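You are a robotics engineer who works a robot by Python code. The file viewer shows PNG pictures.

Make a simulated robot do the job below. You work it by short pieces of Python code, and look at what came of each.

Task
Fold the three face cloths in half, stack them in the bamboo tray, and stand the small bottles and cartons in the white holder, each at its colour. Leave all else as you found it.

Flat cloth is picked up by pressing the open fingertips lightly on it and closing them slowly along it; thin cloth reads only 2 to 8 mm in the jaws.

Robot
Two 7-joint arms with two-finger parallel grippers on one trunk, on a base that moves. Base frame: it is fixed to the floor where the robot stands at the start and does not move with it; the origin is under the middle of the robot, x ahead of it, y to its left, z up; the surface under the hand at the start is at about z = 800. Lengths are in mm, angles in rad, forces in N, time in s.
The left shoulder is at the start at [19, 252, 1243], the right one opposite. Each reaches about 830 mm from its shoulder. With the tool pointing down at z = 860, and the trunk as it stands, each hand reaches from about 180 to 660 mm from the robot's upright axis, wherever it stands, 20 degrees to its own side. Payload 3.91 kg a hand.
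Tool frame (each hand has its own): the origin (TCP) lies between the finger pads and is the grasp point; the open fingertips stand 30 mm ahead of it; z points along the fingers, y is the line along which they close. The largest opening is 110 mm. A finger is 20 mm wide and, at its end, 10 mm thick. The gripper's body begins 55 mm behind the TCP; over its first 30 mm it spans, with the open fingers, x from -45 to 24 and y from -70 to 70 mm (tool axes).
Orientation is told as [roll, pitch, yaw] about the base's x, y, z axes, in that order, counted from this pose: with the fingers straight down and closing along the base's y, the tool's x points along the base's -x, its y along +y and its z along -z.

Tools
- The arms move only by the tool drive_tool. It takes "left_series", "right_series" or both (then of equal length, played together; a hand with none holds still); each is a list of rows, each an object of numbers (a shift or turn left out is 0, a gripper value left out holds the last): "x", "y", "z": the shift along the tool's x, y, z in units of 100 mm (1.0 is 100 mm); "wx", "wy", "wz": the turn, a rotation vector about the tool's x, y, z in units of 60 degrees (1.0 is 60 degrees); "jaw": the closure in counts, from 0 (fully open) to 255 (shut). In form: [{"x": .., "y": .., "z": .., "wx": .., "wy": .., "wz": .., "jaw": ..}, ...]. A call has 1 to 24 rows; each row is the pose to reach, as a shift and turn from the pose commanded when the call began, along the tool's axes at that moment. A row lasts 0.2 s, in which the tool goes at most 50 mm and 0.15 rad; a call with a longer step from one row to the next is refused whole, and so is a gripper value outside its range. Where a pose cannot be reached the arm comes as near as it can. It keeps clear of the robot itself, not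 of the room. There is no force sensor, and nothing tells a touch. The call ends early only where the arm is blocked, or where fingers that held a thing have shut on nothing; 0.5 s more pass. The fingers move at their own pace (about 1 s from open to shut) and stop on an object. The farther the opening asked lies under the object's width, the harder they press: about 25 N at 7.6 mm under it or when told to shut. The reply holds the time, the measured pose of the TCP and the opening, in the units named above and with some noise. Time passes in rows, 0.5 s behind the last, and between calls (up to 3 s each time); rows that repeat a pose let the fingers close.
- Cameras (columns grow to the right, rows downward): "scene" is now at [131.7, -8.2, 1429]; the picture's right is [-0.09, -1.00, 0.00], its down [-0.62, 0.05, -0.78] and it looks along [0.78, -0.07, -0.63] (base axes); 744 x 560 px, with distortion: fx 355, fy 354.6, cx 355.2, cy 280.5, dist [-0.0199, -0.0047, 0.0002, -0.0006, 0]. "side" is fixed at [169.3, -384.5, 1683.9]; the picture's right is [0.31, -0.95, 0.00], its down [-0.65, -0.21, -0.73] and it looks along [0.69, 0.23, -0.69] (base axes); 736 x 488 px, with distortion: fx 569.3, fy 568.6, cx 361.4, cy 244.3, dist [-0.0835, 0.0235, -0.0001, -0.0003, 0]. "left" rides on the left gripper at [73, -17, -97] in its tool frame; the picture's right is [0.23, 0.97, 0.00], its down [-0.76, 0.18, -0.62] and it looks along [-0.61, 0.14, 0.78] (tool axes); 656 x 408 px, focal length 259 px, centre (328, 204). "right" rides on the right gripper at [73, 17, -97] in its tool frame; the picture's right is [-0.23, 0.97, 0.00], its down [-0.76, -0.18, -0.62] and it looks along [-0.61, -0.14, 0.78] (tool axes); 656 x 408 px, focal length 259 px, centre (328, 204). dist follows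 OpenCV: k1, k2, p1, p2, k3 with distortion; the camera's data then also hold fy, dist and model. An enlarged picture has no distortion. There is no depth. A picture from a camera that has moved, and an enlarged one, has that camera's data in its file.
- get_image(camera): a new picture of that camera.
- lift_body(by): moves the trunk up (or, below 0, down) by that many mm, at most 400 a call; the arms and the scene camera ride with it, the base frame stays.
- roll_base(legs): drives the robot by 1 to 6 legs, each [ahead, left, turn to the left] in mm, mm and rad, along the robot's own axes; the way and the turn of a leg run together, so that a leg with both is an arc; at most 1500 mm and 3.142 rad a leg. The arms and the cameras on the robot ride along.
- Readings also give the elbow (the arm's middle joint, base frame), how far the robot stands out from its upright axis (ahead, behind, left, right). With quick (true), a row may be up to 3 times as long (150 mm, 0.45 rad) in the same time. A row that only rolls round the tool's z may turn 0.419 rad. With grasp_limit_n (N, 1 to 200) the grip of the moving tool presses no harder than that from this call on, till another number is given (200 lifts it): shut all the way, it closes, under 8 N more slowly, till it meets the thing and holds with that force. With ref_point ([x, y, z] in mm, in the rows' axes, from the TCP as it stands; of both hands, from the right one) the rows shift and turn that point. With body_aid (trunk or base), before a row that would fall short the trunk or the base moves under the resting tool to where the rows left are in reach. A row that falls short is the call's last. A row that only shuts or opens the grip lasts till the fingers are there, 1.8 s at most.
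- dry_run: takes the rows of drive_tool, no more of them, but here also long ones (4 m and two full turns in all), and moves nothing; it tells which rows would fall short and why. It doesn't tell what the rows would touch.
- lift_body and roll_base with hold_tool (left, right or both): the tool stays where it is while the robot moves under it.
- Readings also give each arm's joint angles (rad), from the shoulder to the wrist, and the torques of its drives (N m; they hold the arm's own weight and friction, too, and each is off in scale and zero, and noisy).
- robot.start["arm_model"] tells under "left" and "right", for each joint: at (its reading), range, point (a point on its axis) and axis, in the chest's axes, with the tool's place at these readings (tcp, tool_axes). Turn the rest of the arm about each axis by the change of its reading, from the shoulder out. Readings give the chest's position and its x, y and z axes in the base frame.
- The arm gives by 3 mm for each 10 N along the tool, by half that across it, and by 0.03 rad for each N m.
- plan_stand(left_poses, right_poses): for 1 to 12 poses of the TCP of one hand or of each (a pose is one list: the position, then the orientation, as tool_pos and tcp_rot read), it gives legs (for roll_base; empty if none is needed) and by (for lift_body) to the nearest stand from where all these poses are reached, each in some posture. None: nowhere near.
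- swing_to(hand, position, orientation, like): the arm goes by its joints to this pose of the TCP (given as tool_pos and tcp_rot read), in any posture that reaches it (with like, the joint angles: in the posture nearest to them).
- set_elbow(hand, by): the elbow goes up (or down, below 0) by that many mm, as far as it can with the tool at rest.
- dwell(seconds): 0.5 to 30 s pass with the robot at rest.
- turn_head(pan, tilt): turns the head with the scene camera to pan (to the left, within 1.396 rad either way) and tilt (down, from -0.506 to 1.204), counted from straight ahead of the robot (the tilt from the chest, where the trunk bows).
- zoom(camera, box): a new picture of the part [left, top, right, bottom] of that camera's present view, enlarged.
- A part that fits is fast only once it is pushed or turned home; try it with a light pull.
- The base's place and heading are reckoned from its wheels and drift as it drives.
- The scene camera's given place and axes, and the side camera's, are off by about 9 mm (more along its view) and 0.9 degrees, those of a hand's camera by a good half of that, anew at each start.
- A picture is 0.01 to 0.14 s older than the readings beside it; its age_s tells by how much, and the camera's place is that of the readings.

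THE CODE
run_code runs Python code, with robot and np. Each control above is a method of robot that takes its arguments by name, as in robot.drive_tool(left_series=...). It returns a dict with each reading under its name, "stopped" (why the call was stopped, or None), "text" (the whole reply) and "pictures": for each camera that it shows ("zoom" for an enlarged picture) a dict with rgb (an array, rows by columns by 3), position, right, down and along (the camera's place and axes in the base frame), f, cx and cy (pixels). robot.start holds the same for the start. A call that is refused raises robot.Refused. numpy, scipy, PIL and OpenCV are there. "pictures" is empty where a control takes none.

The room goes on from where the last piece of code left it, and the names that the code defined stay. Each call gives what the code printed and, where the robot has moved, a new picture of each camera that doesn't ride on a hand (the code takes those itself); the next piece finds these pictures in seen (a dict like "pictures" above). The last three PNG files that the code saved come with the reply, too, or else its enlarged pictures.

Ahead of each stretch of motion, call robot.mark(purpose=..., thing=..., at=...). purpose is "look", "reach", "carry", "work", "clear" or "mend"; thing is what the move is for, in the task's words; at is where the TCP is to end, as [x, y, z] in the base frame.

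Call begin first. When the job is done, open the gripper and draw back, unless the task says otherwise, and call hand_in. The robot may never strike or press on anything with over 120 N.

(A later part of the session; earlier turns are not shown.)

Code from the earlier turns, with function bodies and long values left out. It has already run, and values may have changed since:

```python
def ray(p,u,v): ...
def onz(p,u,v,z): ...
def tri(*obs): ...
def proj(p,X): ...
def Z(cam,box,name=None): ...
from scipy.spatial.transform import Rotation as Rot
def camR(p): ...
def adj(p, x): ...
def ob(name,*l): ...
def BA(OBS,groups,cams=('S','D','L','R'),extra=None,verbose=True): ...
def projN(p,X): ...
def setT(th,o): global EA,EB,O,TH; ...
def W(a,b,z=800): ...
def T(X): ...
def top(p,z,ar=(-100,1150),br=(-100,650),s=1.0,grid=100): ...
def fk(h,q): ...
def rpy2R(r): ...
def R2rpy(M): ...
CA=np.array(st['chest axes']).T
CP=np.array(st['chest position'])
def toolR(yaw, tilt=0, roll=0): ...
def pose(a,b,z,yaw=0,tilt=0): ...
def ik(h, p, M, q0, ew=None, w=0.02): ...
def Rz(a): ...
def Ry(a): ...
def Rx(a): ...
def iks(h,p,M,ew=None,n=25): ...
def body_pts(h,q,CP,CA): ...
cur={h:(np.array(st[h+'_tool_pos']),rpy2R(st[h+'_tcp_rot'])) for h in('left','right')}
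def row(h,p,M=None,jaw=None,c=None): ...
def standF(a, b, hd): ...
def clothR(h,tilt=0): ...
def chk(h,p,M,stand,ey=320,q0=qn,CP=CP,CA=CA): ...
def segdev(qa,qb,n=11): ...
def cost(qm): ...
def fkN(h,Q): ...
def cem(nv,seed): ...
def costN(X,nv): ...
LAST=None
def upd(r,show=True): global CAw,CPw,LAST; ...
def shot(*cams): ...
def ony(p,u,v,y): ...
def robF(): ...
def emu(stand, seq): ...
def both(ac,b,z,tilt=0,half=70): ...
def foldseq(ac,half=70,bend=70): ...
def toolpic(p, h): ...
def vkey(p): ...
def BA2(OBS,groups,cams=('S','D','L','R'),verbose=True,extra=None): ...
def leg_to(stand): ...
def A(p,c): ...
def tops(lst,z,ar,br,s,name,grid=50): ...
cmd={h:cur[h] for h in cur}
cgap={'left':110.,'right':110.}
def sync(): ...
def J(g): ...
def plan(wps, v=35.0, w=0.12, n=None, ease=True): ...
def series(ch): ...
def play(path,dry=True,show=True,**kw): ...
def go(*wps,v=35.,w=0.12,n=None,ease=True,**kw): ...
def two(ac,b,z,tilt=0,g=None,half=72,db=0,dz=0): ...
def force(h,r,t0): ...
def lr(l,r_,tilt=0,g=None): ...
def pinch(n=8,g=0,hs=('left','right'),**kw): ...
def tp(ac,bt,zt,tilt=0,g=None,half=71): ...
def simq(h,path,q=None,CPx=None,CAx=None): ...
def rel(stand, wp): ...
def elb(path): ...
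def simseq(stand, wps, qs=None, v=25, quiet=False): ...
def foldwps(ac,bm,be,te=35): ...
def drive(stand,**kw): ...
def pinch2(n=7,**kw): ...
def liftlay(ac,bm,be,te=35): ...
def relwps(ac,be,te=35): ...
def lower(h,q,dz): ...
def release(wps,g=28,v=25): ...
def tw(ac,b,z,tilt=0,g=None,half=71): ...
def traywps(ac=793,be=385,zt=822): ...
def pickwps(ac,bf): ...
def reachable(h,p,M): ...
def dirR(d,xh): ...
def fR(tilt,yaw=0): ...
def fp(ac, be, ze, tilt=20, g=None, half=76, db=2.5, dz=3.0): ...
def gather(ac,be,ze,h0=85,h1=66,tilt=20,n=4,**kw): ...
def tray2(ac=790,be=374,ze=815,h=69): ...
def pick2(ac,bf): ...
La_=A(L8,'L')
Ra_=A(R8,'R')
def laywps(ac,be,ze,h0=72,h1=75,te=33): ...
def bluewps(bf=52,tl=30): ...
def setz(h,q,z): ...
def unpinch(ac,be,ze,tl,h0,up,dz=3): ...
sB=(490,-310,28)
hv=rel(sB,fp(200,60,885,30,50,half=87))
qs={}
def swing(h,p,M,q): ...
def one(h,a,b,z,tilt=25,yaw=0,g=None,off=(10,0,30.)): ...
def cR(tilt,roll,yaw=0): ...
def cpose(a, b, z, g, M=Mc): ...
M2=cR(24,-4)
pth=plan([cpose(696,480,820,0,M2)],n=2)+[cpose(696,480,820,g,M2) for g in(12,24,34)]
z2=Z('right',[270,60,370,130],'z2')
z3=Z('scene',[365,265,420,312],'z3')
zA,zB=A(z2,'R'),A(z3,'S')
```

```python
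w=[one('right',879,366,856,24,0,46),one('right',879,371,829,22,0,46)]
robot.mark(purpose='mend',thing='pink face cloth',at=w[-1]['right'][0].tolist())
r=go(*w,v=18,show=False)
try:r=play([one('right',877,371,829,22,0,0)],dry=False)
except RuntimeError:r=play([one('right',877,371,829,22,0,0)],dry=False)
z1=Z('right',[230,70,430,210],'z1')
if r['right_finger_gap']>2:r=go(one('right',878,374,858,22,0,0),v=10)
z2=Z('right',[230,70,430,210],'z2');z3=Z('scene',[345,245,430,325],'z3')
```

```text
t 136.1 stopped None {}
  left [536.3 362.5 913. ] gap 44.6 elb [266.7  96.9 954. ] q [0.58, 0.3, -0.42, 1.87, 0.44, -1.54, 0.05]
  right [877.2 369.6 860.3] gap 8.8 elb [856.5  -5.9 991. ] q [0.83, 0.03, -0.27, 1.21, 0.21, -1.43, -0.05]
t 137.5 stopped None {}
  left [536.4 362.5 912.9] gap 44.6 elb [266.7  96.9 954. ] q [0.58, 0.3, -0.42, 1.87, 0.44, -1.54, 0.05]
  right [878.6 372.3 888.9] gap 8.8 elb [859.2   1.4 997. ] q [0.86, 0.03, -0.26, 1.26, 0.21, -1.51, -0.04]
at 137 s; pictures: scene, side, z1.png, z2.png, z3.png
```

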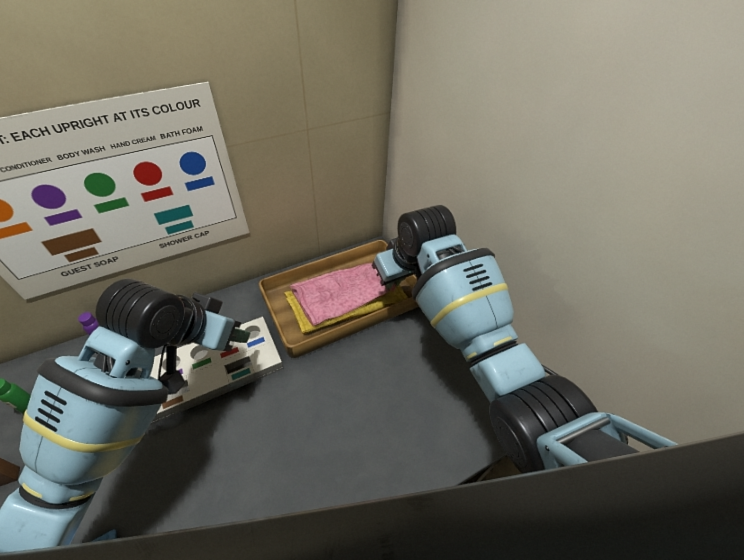

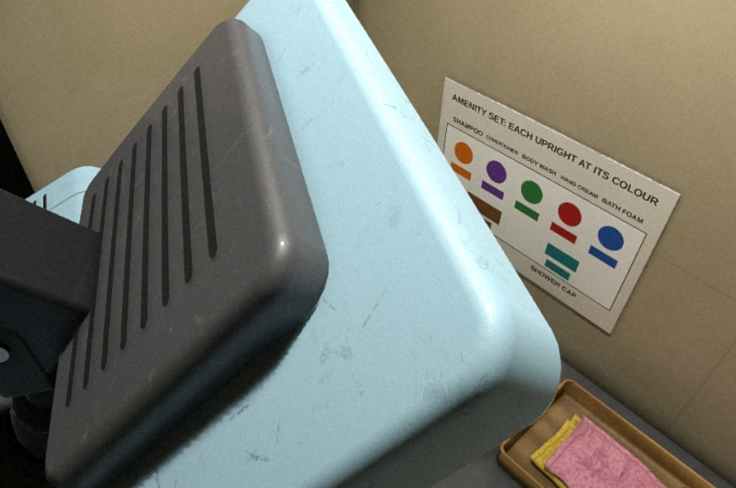

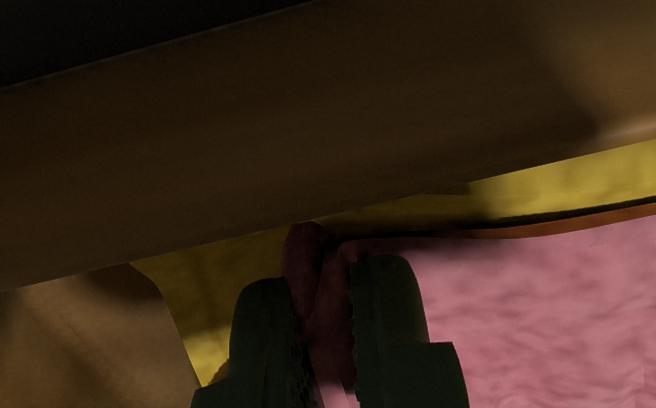

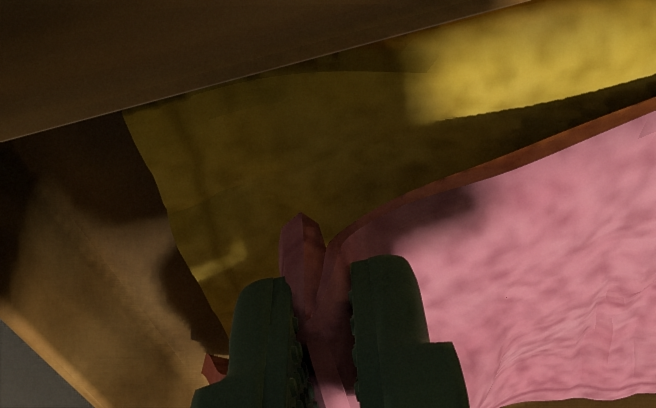

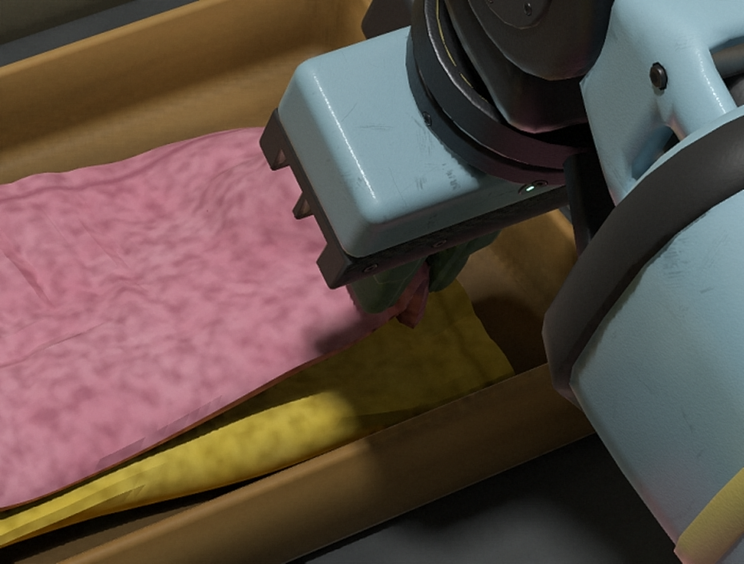

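```python
M3=cR(22,-24);p3=W(880,374,860)-M3@np.array([10,0,30.])
r=go({'right':(p3,M3,0)},w=.14,show=False)
r=play([{'right':(p3,M3,50)}],dry=False)
z2=Z('right',[200,50,460,230],'z2');z3=Z('scene',[345,245,430,325],'z3')
```

```text
t 139.5 stopped None {}
  left [536.4 362.5 913. ] gap 44.6 elb [266.7  96.9 954. ] q [0.58, 0.3, -0.42, 1.87, 0.44, -1.54, 0.05]
  right [868.1 373.6 889.2] gap 49.7 elb [836.6   7.8 998.1] q [0.87, -0.02, -0.48, 1.23, -0.2, -1.53, 0.2]
at 140 s; pictures: scene, side, z2.png, z3.png
```

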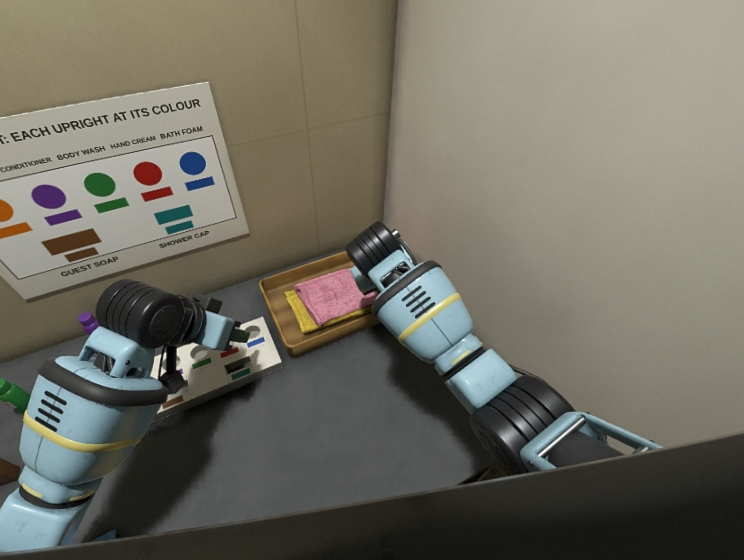

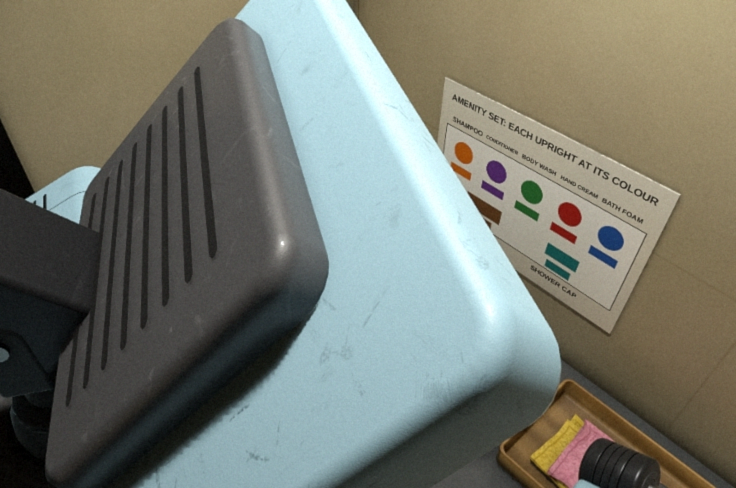

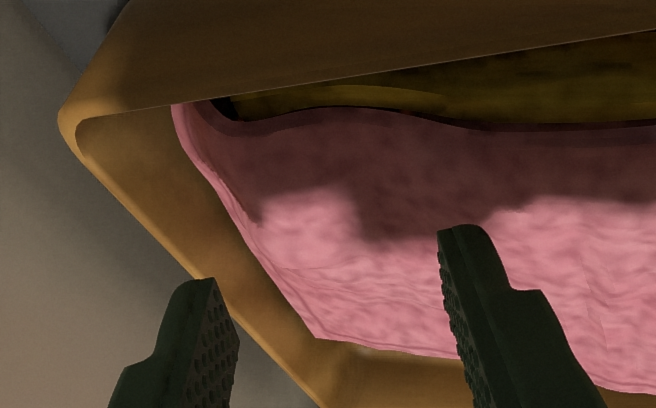

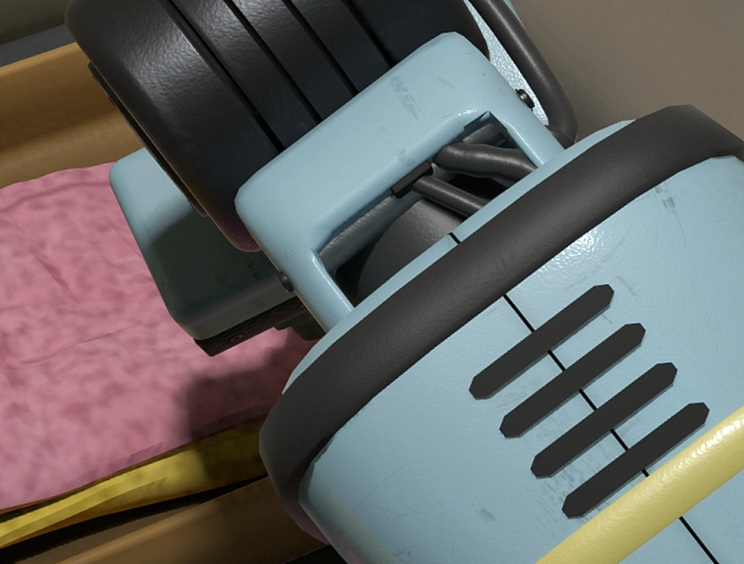

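```python
q=np.array(LAST['right_joint angles'])
tips=[T(body_pts('right',q+(qs['right']-q)*s,CPw,CAw)['tip']) for s in np.linspace(0,1,9)];print(np.round(tips))
assert min(t[2] for t in tips[1:])>865
robot.mark(purpose='reach',thing='blue face cloth',at=hv['right'][0].tolist())
r=swing('right',hv['right'][0],hv['right'][1],qs['right'])
zs=Z('scene',[255,230,435,365],'z3');zd=Z('side',[500,390,700,488],'z2')
```

```text
[[881. 384. 864.]
 [847. 386. 882.]
 [814. 382. 896.]
 [781. 372. 906.]
 [750. 357. 910.]
 [723. 337. 911.]
 [701. 312. 908.]
 [684. 284. 902.]
 [673. 253. 894.]]
t 142.3 stopped None {}
  left [536.5 362.4 913. ] gap 44.6 elb [266.6  96.7 954.9] q [0.58, 0.3, -0.42, 1.87, 0.44, -1.54, 0.05]
  right [662.3 242.5 918.7] gap 49.7 elb [ 863.8   33.  1031.9] q [1.07, 0.08, -1.32, 1.71, 0.35, -1.96, 1.78]
at 142 s; pictures: scene, side, z3.png, z2.png
```

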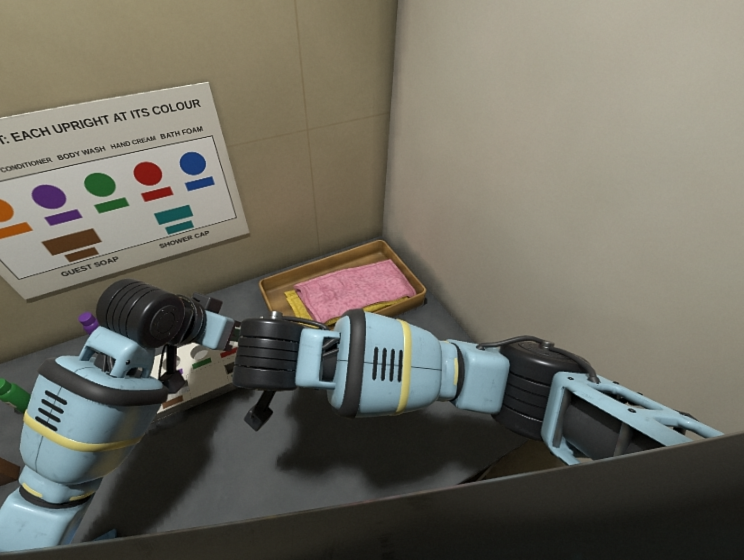

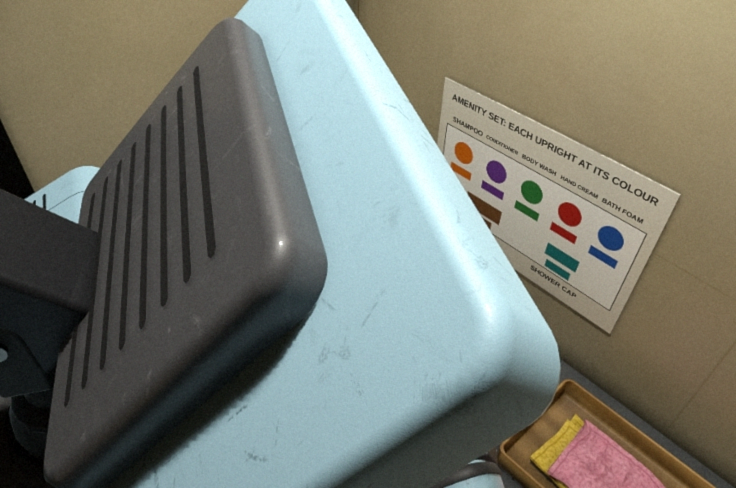

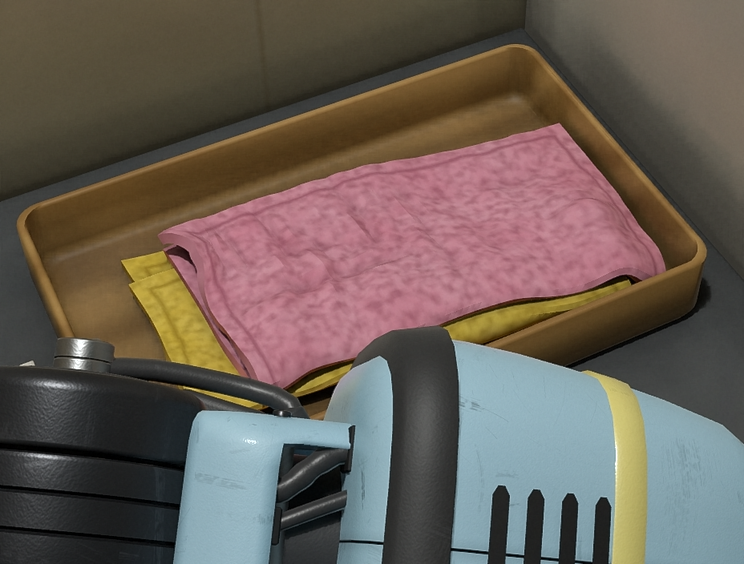

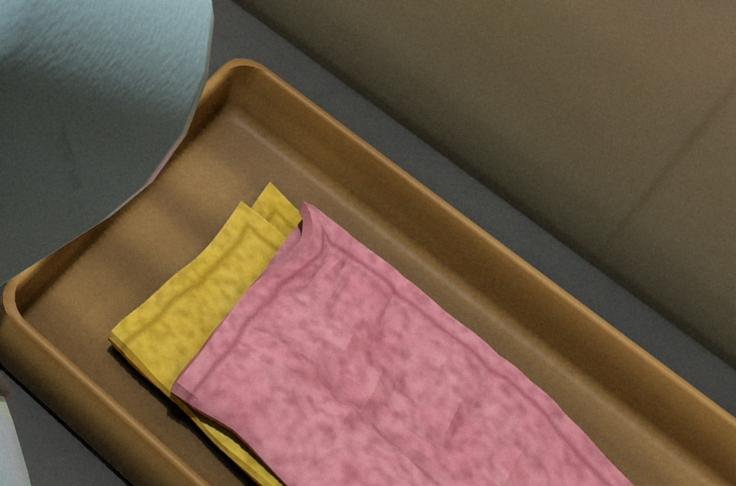

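```python
zStack=zs
robot.mark(purpose='reach',thing='blue face cloth',at=fp(200,60,885,30,half=87)['left'][0].tolist())
r=drive(sB)
L9,R9=shot('left','right');zs=Z('scene',[150,300,400,490])
tops([A(zs,'S'),A(L9,'L'),A(R9,'R')],805,(20,380),(-20,260),1.5,'t2')
```

```text
t 145.1 stopped None {}
  left [122.2  62.8 913.1] gap 44.6 elb [ 110.3 -315.5  955. ] q [0.58, 0.3, -0.42, 1.87, 0.44, -1.54, 0.05]
  right [295.9  62.7 918.9] gap 49.7 elb [ 586.    49.2 1031.9] q [1.07, 0.08, -1.32, 1.71, 0.35, -1.96, 1.78]
stand [ 485.8 -307.1] 26.6 [540.0, 280.0, 410.0, 320.0]
at 145 s; pictures: scene, side, left.png, right.png, t2.png
```

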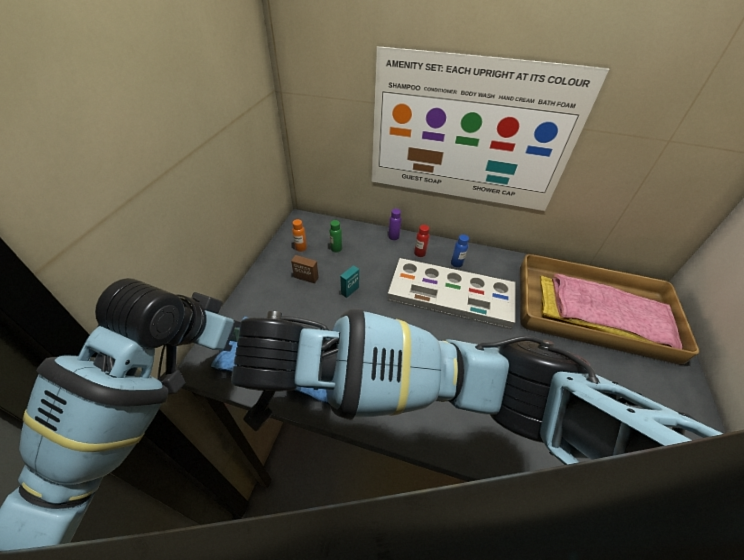

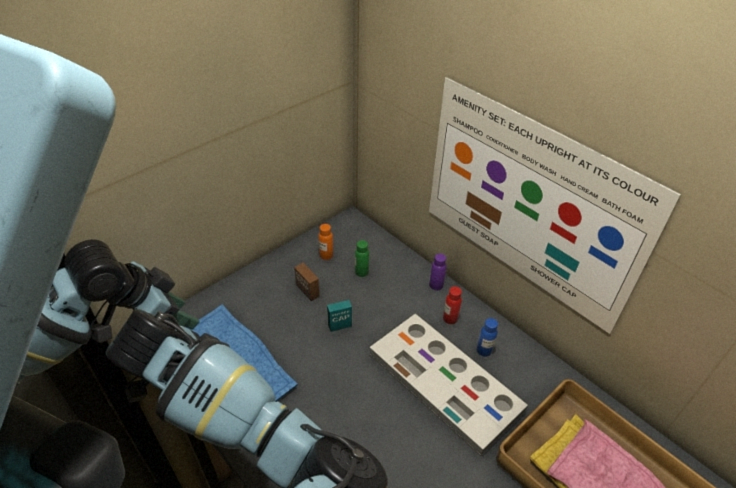

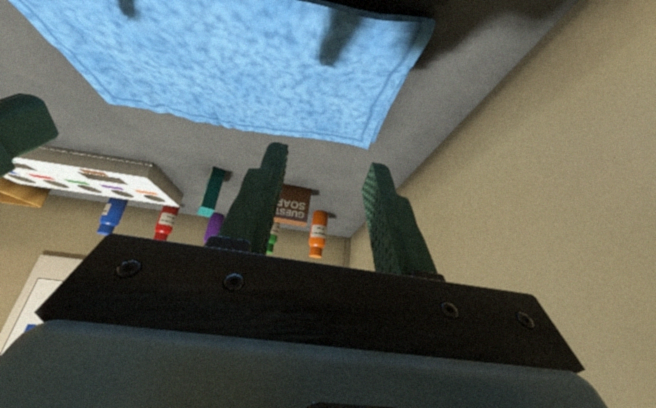

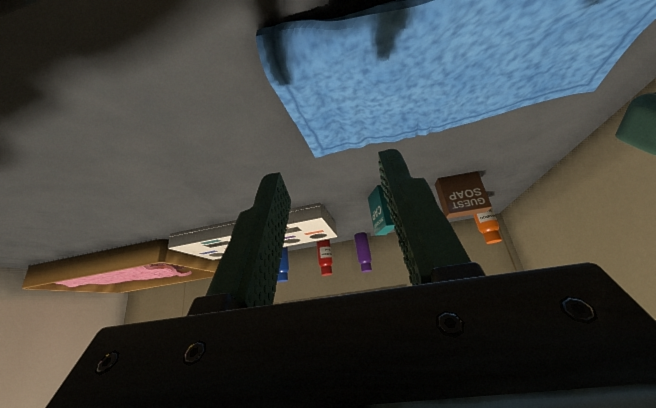

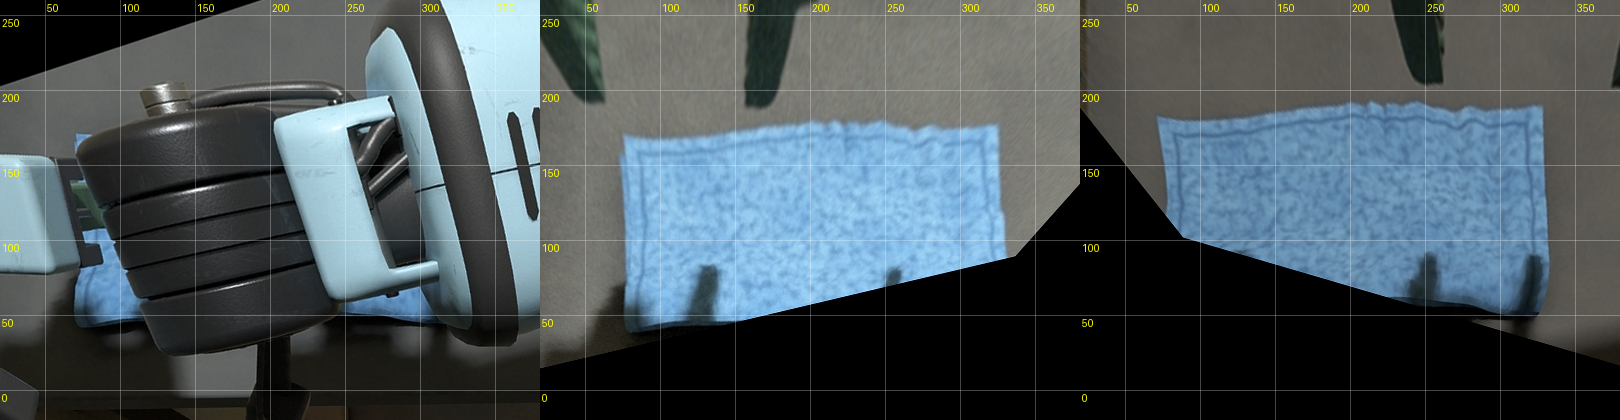

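```python
sNow=(485.8,-307.1,26.6)
w=[fp(202.5,45,828,31,50,half=85,db=4,dz=2.5),fp(202.5,45,801.5,32,50,half=85,db=4,dz=2.5)]
pth=plan(w,15);elb(pth)
robot.mark(purpose='reach',thing='blue face cloth',at=w[-1]['left'][0].tolist())
r=play(pth)
print({h:(cur[h][0]-cmd[h][0]).round(1) for h in cur})
zl=Z('left',[180,80,480,260],'z1');zr=Z('right',[180,80,480,260],'z2')
```

```text
left elbow a 111.0 125.0 zmin 937.0 end [ 125. -371.  937.] [0.4, 0.34, -0.41, 1.81, 0.39, -1.28, 0.01] err 0.0
right elbow a 583.0 585.0 zmin 1006.0 end [ 585.   22. 1006.] [0.97, 0.04, -1.45, 1.55, 0.23, -1.78, 1.84] err 0.0
t 147.1 stopped None {}
  left [117.5  33.1 830.5] gap 49.7 elb [ 124.6 -371.   936. ] q [0.39, 0.34, -0.41, 1.81, 0.39, -1.28, 0.02]
  right [288.1  41.3 834.2] gap 49.7 elb [ 585.7   22.4 1005. ] q [0.97, 0.04, -1.45, 1.55, 0.23, -1.78, 1.84]
{'left': array([-0.4,  0.2,  0.8]), 'right': array([-0.5, -0.4, -0.5])}
at 147 s; pictures: scene, side, z1.png, z2.png
```

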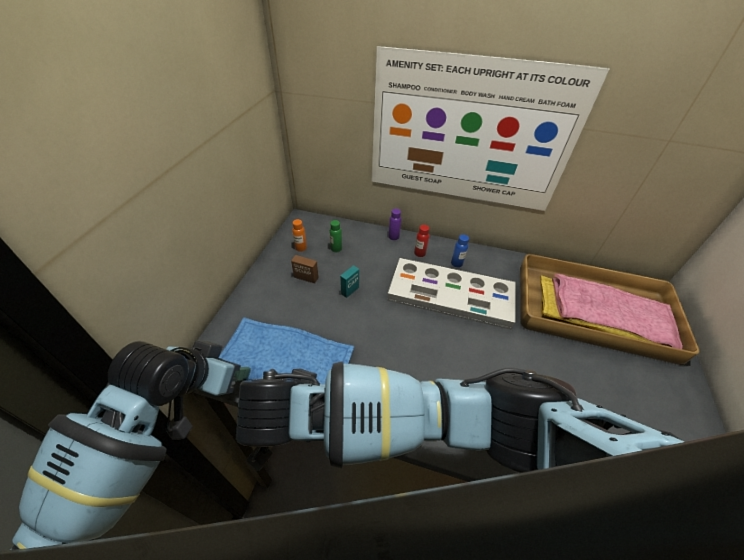

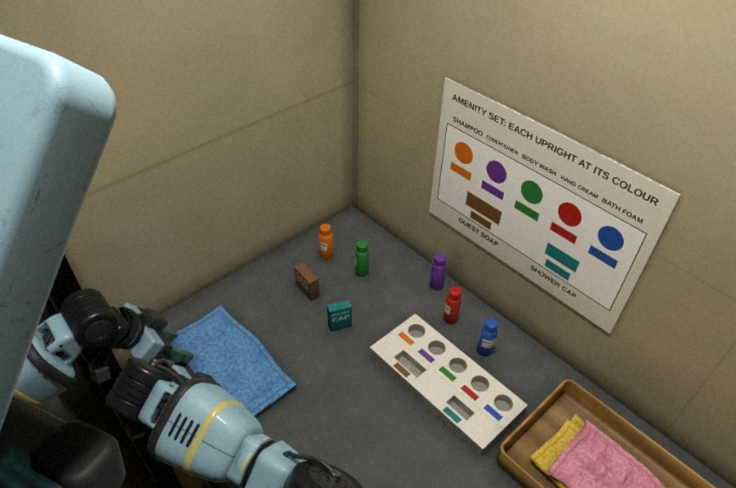

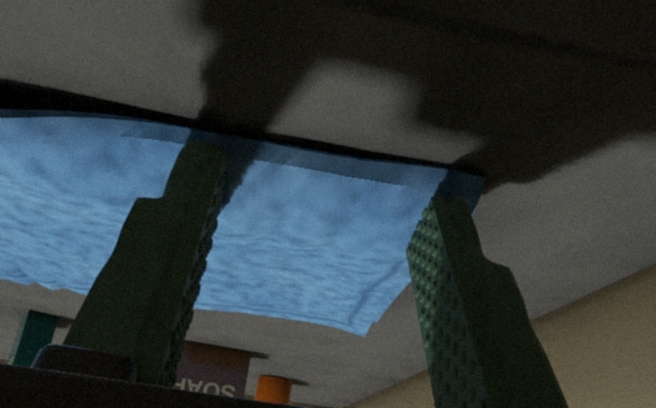

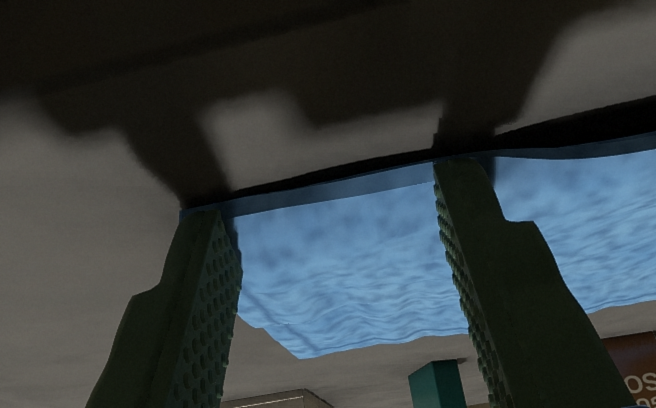

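```python
r=go(fp(202.5,46.2,798.8,32,50,half=85,db=5.2,dz=1.5),n=1,ease=False,show=False)
dv={h:(cur[h][0]-cmd[h][0]).round(1) for h in cur};print(dv)
if min(dv['right'][2],dv['left'][2])>1.0:
    robot.mark(purpose='work',thing='blue face cloth',at=fp(202.5,46,799,32,half=67)['left'][0].tolist())
    r=gather(202.5,46.2,798.6,h1=66,tilt=32,db=5.2,dz=1.5)
zl=Z('left',[130,50,530,290],'z1');zr=Z('right',[130,50,530,290],'z2')
```

```text
{'left': array([-0.6,  0.1,  2.2]), 'right': array([-1.1,  0.1,  1.4])}
t 149.5 stopped None {}
  left [135.1  33.4 830. ] gap 7.9 elb [ 133.5 -370.4  932.9] q [0.38, 0.32, -0.44, 1.83, 0.34, -1.29, 0.05]
  right [268.8  43.9 831.8] gap 8.8 elb [ 567.8   15.2 1009.1] q [0.98, -0.02, -1.44, 1.45, 0.23, -1.75, 1.81]
at 150 s; pictures: scene, side, z1.png, z2.png
```

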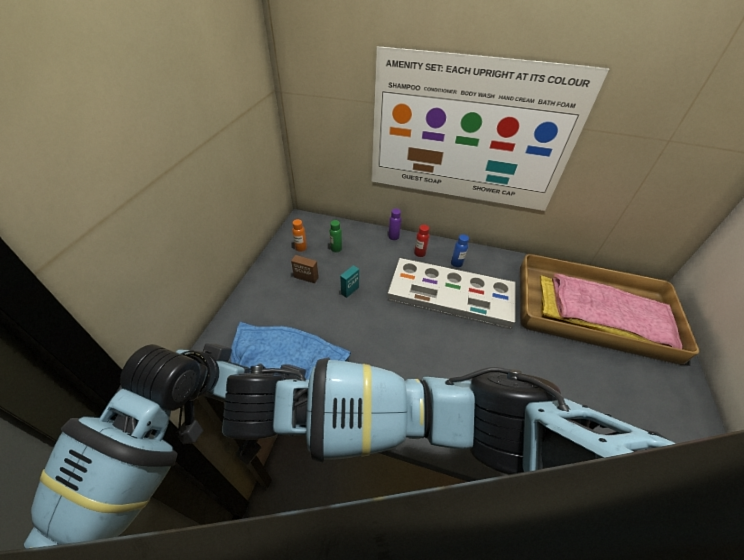

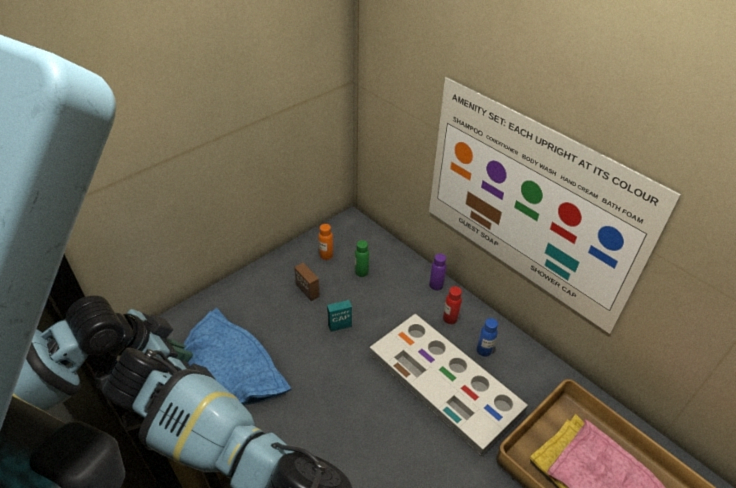

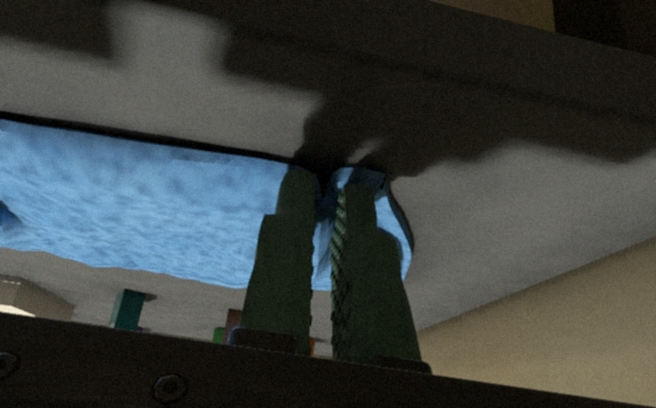

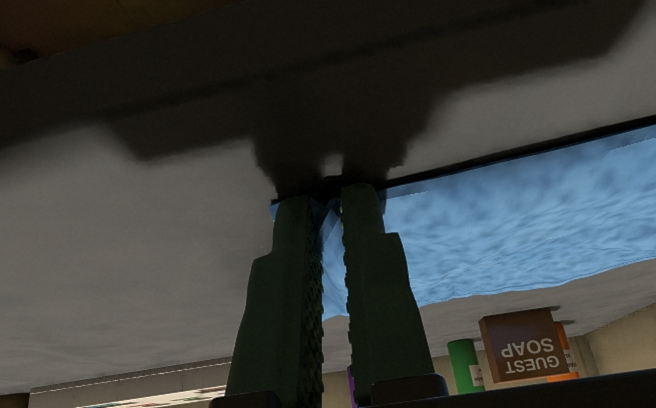

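```python
def blend(w0,w1,s):
    # rigid blend of two two-hand poses
    c0=(w0['left'][0]+w0['right'][0])/2;c1=(w1['left'][0]+w1['right'][0])/2;M0,M1=w0['left'][1],w1['left'][1]
    M=M0@Rot.from_rotvec(s*Rot.from_matrix(M0.T@M1).as_rotvec()).as_matrix();c=c0+(c1-c0)*s
    return {h:(c+M@((1-s)*M0.T@(w0[h][0]-c0)+s*M1.T@(w1[h][0]-c1)),M,None) for h in w0}
def layB(ac=802,be=372,ze=852,h=67):return [fp(ac,be+60,ze+165,27,half=h,dz=2),fp(ac,be+120,ze+140,27,half=h,dz=2),fp(ac,be+105,ze+105,27,half=h,dz=2),fp(ac,be+68,ze+66,27,half=h,dz=2),fp(ac,be+30,ze+28,29,half=h,dz=2),fp(ac,be,ze,30,half=h,dz=2)]
for sT in[(540,-160,-18),(530,-150,-22),(550,-160,-18)]:
    a0=fp(215,100,905,32,half=67,db=4,dz=1.5);a1=rel(sT,fp(800,320,1010,30,half=67,dz=2))
    wl=[fp(203,52,825,32,half=67,db=5,dz=1.5),a0,blend(a0,a1,.33),blend(a0,a1,.66),a1]
    q,_=simseq(sNow,wl);print({h:(CP+CA@fk(h,q[h])[2][3]).round().tolist() for h in q},T(a1['left'][0]),T(a1['right'][0]))
    q,_=simseq(sT,layB(),q)
```

```text
(485.8, -307.1, 26.6) left elb a 124.0 280.0 z 934.0 q2min -0.38 q4 1.49..1.90 q6min -1.97 err 0.0
(485.8, -307.1, 26.6) right elb a 567.0 744.0 z 1011.0 q2min -0.01 q4 1.50..1.86 q6min -1.92 err 0.0
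{'left': [236.0, 113.0, 1030.0], 'right': [281.0, -429.0, 1134.0]} [ 291.5  163.4 1039. ] [ 383.2  261.2 1043. ]
(540, -160, -18) left elb a 486.0 518.0 z 1007.0 q2min -0.38 q4 0.57..1.44 q6min -1.94 err 0.0
(540, -160, -18) right elb a 887.0 1027.0 z 1076.0 q2min 0.08 q4 0.61..1.71 q6min -1.43 err 0.0
(485.8, -307.1, 26.6) left elb a 124.0 287.0 z 934.0 q2min -0.38 q4 1.55..1.90 q6min -1.99 err 1.6
(485.8, -307.1, 26.6) right elb a 567.0 724.0 z 1012.0 q2min -0.01 q4 1.50..1.83 q6min -1.92 err 0.0
{'left': [227.0, 114.0, 1021.0], 'right': [292.0, -413.0, 1134.0]} [ 273.2  149.6 1039. ] [ 357.9  253.6 1043. ]
(530, -150, -22) left elb a 485.0 517.0 z 995.0 q2min -0.38 q4 0.79..1.50 q6min -1.97 err 0.0
(530, -150, -22) right elb a 857.0 1014.0 z 1078.0 q2min -0.04 q4 0.44..1.66 q6min -1.42 err 0.0
(485.8, -307.1, 26.6) left elb a 124.0 286.0 z 934.0 q2min -0.38 q4 1.53..1.90 q6min -1.97 err 0.0
(485.8, -307.1, 26.6) right elb a 567.0 738.0 z 1011.0 q2min -0.01 q4 1.50..1.86 q6min -1.92 err 0.0
{'left': [230.0, 113.0, 1024.0], 'right': [284.0, -424.0, 1132.0]} [ 284.4  156.3 1039. ] [ 376.1  254.2 1043. ]
(550, -160, -18) left elb a 492.0 523.0 z 1000.0 q2min -0.38 q4 0.67..1.48 q6min -1.95 err 0.0
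(550, -160, -18) right elb a 895.0 1033.0 z 1075.0 q2min 0.07 q4 0.63..1.72 q6min -1.44 err 0.0
at 150 s; pictures: none, as the robot has not moved
```

```python
sT=(540,-160,-18)
a0=fp(215,100,905,32,half=67,db=4,dz=1.5);a1=rel(sT,fp(800,320,1010,30,half=67,dz=2))
wl=[fp(203,52,825,32,half=67,db=5,dz=1.5),a0,blend(a0,a1,.33),blend(a0,a1,.66),a1]
robot.mark(purpose='carry',thing='blue face cloth',at=fp(802,372,852,30,half=67)['left'][0].tolist())
r=go(*wl,v=22,w=.1)
L8,R8=shot('left','right');print(r['stands out'])
```

```text
t 153.7 stopped None {}
  left [ 291.3  163.2 1039.4] gap 7.5 elb [ 241.1 -139.1 1039.9] q [1.01, -0.27, -0.72, 1.48, -0.11, -1.99, 1.0]
  right [ 383.4  261.8 1043.6] gap 8.2 elb [ 743.4  132.7 1133.1] q [1.33, 0.63, -1.07, 1.76, 0.93, -1.43, 0.65]
[580.0, 280.0, 320.0, 500.0]
at 154 s; pictures: scene, side, left.png, right.png
```

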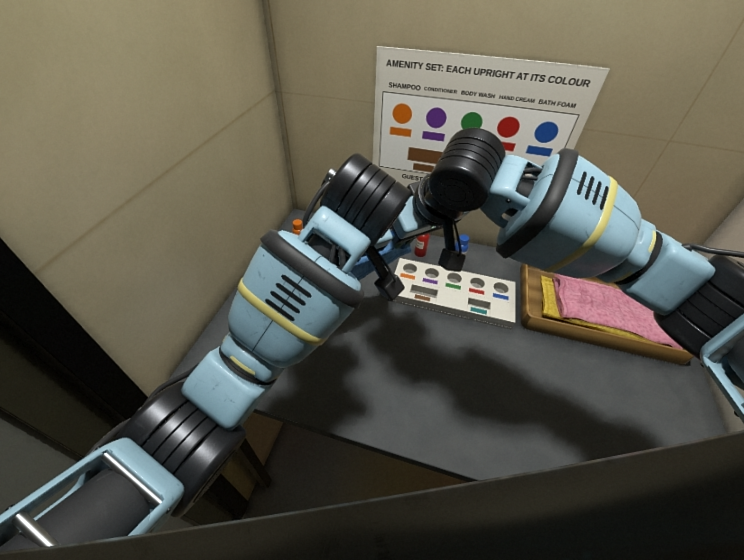

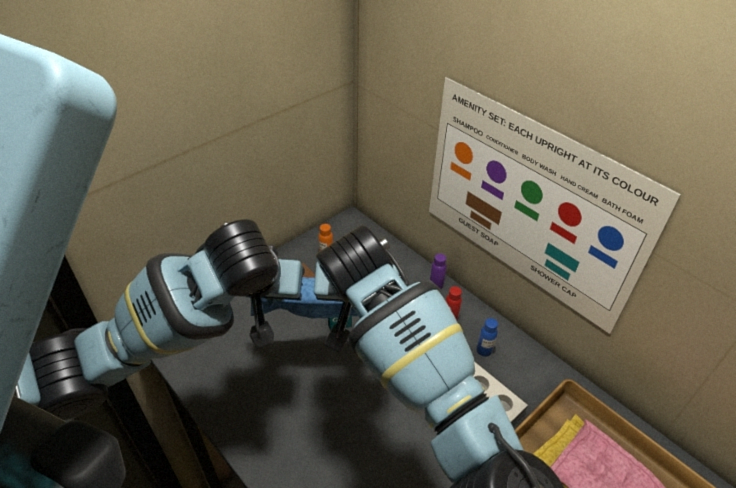

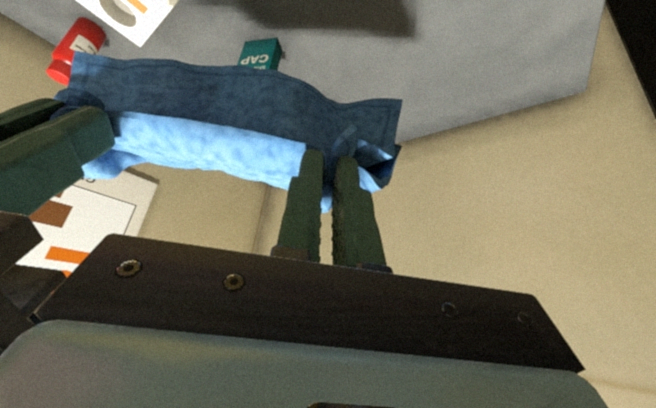

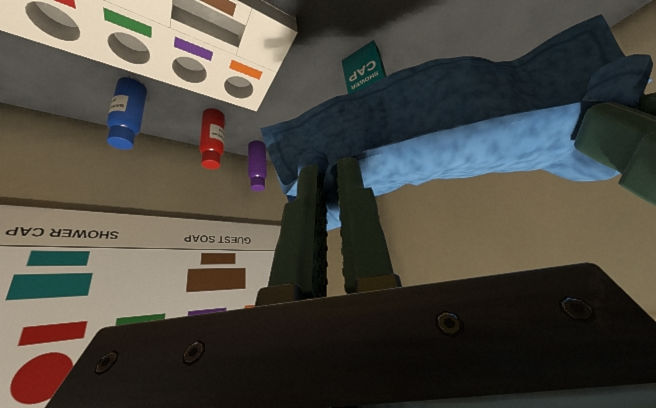

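```python
r=upd(robot.set_elbow(hand='right',by=-115))
q,i=simseq(sT,layB())
assert i['right'][1]<900 and r['stands out'][3]<390,r['stands out']
r=drive(sT)
L8,R8=shot('left','right');zs=Z('scene',[255,230,435,365],'z3')
La_,Ra_=A(L8,'L'),A(R8,'R')
print([(T(tri((La_,*a),(Ra_,*b))[0]),tri((La_,*a),(Ra_,*b))[1]) for a,b in[((402,100),(602,15)),((75,53),(261,129))]])
```

```text
t 155.6 stopped None {}
  left [ 291.7  163.3 1039.1] gap 7.5 elb [ 241.4 -139.9 1041.1] q [1.01, -0.27, -0.72, 1.48, -0.11, -1.99, 1.0]
  right [ 382.7  261.5 1042.8] gap 8.2 elb [ 665.    69.1 1024.9] q [0.96, 0.27, -0.45, 1.76, 0.5, -1.78, 0.26]
(540, -160, -18) left elb a 468.0 510.0 z 1013.0 q2min -0.31 q4 0.56..1.43 q6min -1.97 err 0.0
(540, -160, -18) right elb a 858.0 929.0 z 996.0 q2min -0.04 q4 0.60..1.69 q6min -1.77 err 0.0
Traceback (most recent call last):
  File "code89", line 4, in <module>
    assert i['right'][1]<900 and r['stands out'][3]<390,r['stands out']
           ^^^^^^^^^^^^^^^^^^^^^^^^^^^^^^^^^^^^^^^^^^^^
AssertionError: [580.0, 280.0, 320.0, 400.0]
at 156 s; pictures: scene, side
```

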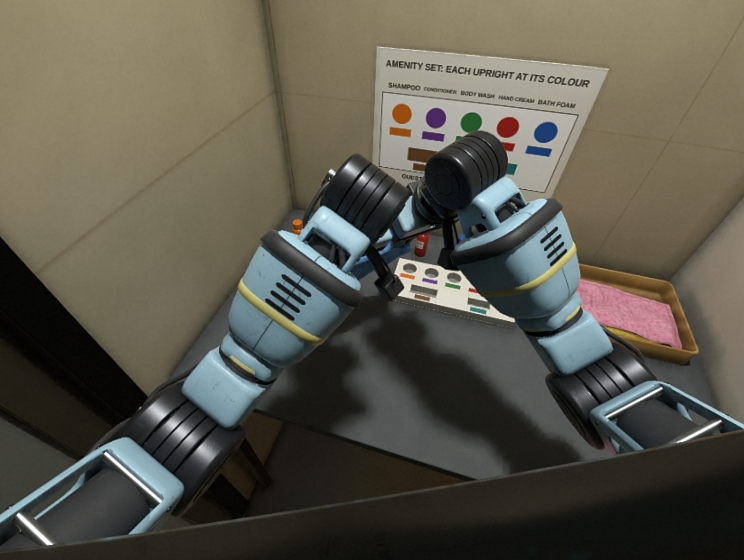

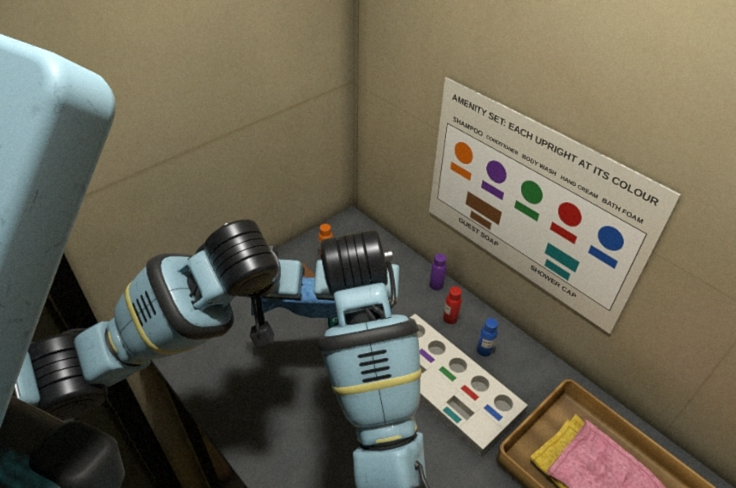

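```python
r=upd(robot.set_elbow(hand='right',by=-20))
q,i=simseq(sT,layB());print(r['stands out'])
assert i['right'][1]<900
r=drive(sT)
L8,R8=shot('left','right');zs=Z('scene',[255,230,435,365],'z3')
La_,Ra_=A(L8,'L'),A(R8,'R')
print([(T(tri((La_,*a),(Ra_,*b))[0]),tri((La_,*a),(Ra_,*b))[1]) for a,b in[((402,100),(602,15)),((75,53),(261,129))]])
```

```text
t 157.0 stopped None {}
  left [ 291.4  163.3 1039.3] gap 7.5 elb [ 241.4 -139.9 1041.1] q [1.01, -0.27, -0.72, 1.48, -0.11, -1.99, 1.0]
  right [ 382.9  261.4 1042.9] gap 8.2 elb [ 636.4   48.5 1008.7] q [0.91, 0.15, -0.32, 1.76, 0.37, -1.84, 0.13]
(540, -160, -18) left elb a 468.0 510.0 z 1013.0 q2min -0.31 q4 0.56..1.43 q6min -1.97 err 0.0
(540, -160, -18) right elb a 849.0 895.0 z 984.0 q2min -0.08 q4 0.60..1.69 q6min -1.82 err 0.0
[580.0, 280.0, 320.0, 350.0]
t 160.3 stopped None {}
  left [ 730.5  314.5 1039. ] gap 7.2 elb [ 474.9  147.4 1048. ] q [1.05, -0.22, -0.79, 1.48, -0.01, -1.99, 1.08]
  right [ 864.6  320.9 1043. ] gap 7.9 elb [ 898.3   -8.1 1008.9] q [0.9, 0.15, -0.33, 1.76, 0.37, -1.84, 0.13]
stand [ 543.8 -162.8] -17.9 [580.0, 280.0, 320.0, 360.0]
[(array([671.1, 363.4, 916.4]), [1.3475081178855075, 1.3475081178858657]), (array([924.3, 384. , 931.5]), [1.3853718691808168, 1.3853718691808061])]
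at 161 s; pictures: scene, side, left.png, right.png, z3.png
```

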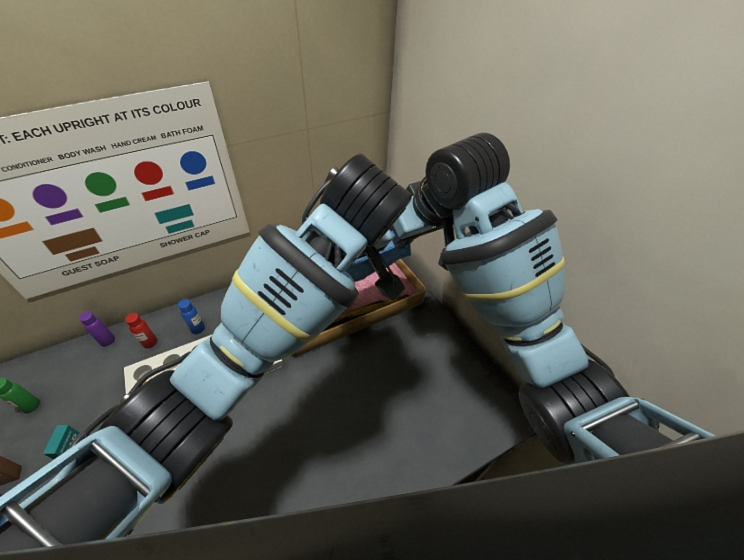

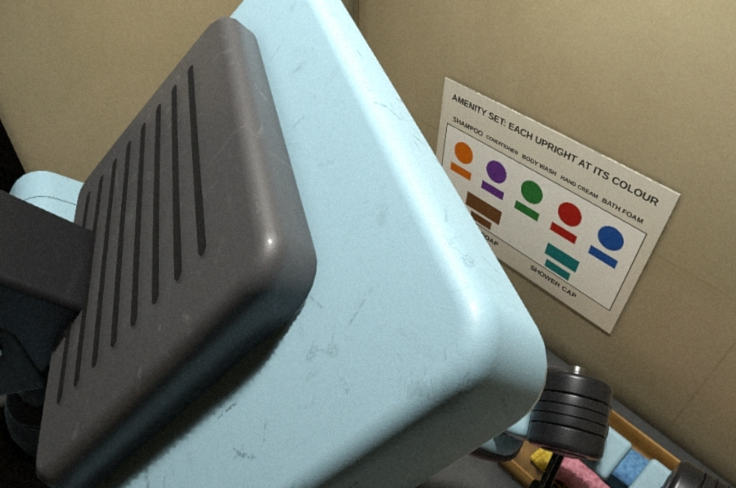

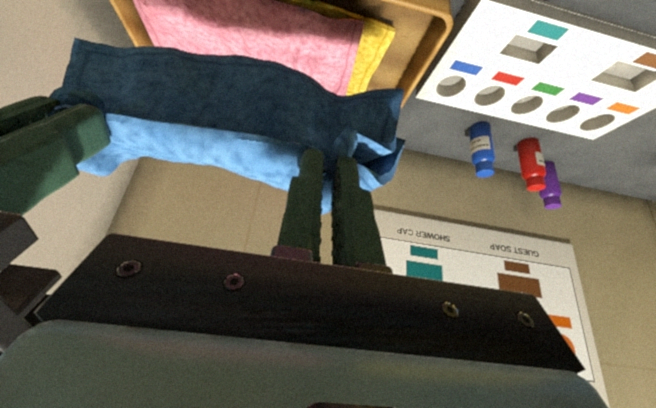

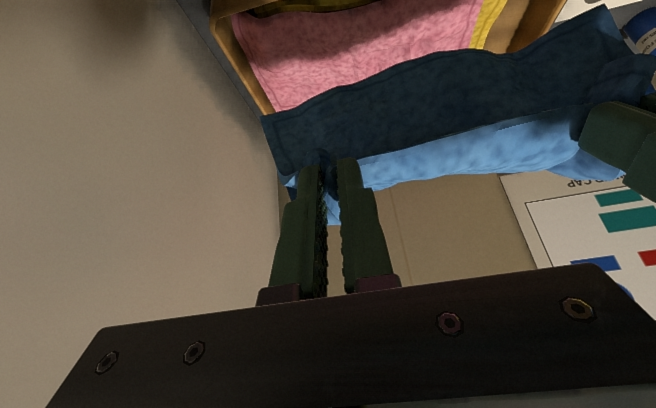

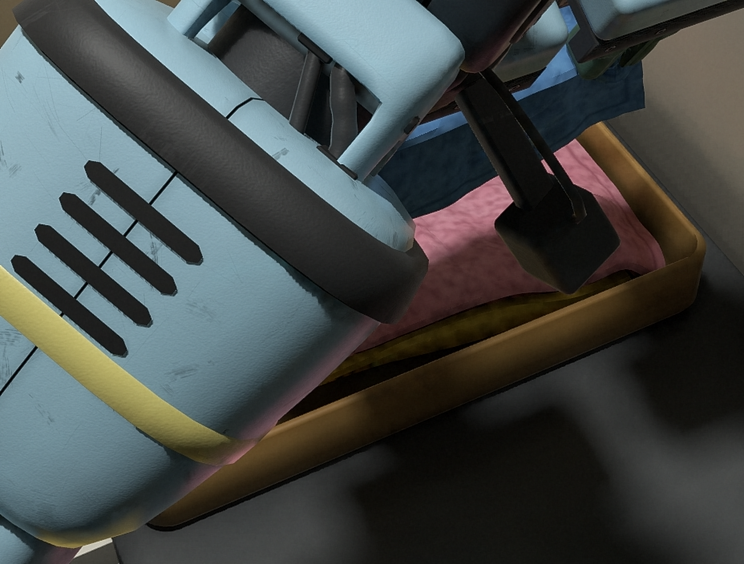

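```python
ac=805;h=67
w=[fp(ac,410,985,30,half=h,dz=2),fp(ac,462,935,30,half=h,dz=2),fp(ac,450,908,30,half=h,dz=2),fp(ac,412,878,31,half=h,dz=2),fp(ac,378,853,32,half=h,dz=2)]
pth=plan(w,16);elb(pth);print(len(pth))
r=play(pth)
L8,R8=shot('left','right');zd=Z('side',[480,360,736,488],'z3')
```

```text
left elbow a 463.0 491.0 zmin 1022.0 end [ 463.  129. 1022.] [0.95, -0.2, -0.83, 1.07, -0.08, -1.49, 1.13] err 0.0
right elbow a 864.0 897.0 zmin 984.0 end [878. -30. 984.] [0.8, 0.12, -0.38, 1.35, 0.29, -1.31, 0.05] err 0.0
21
t 165.7 stopped None {}
  left [739.3 368.4 881.1] gap 7.2 elb [ 464.2  129.7 1022. ] q [0.96, -0.2, -0.83, 1.07, -0.08, -1.49, 1.12]
  right [872.7 374.  885.5] gap 7.9 elb [878.4 -29.1 983.8] q [0.8, 0.12, -0.38, 1.35, 0.28, -1.31, 0.05]
at 166 s; pictures: scene, side, left.png, right.png, z3.png
```

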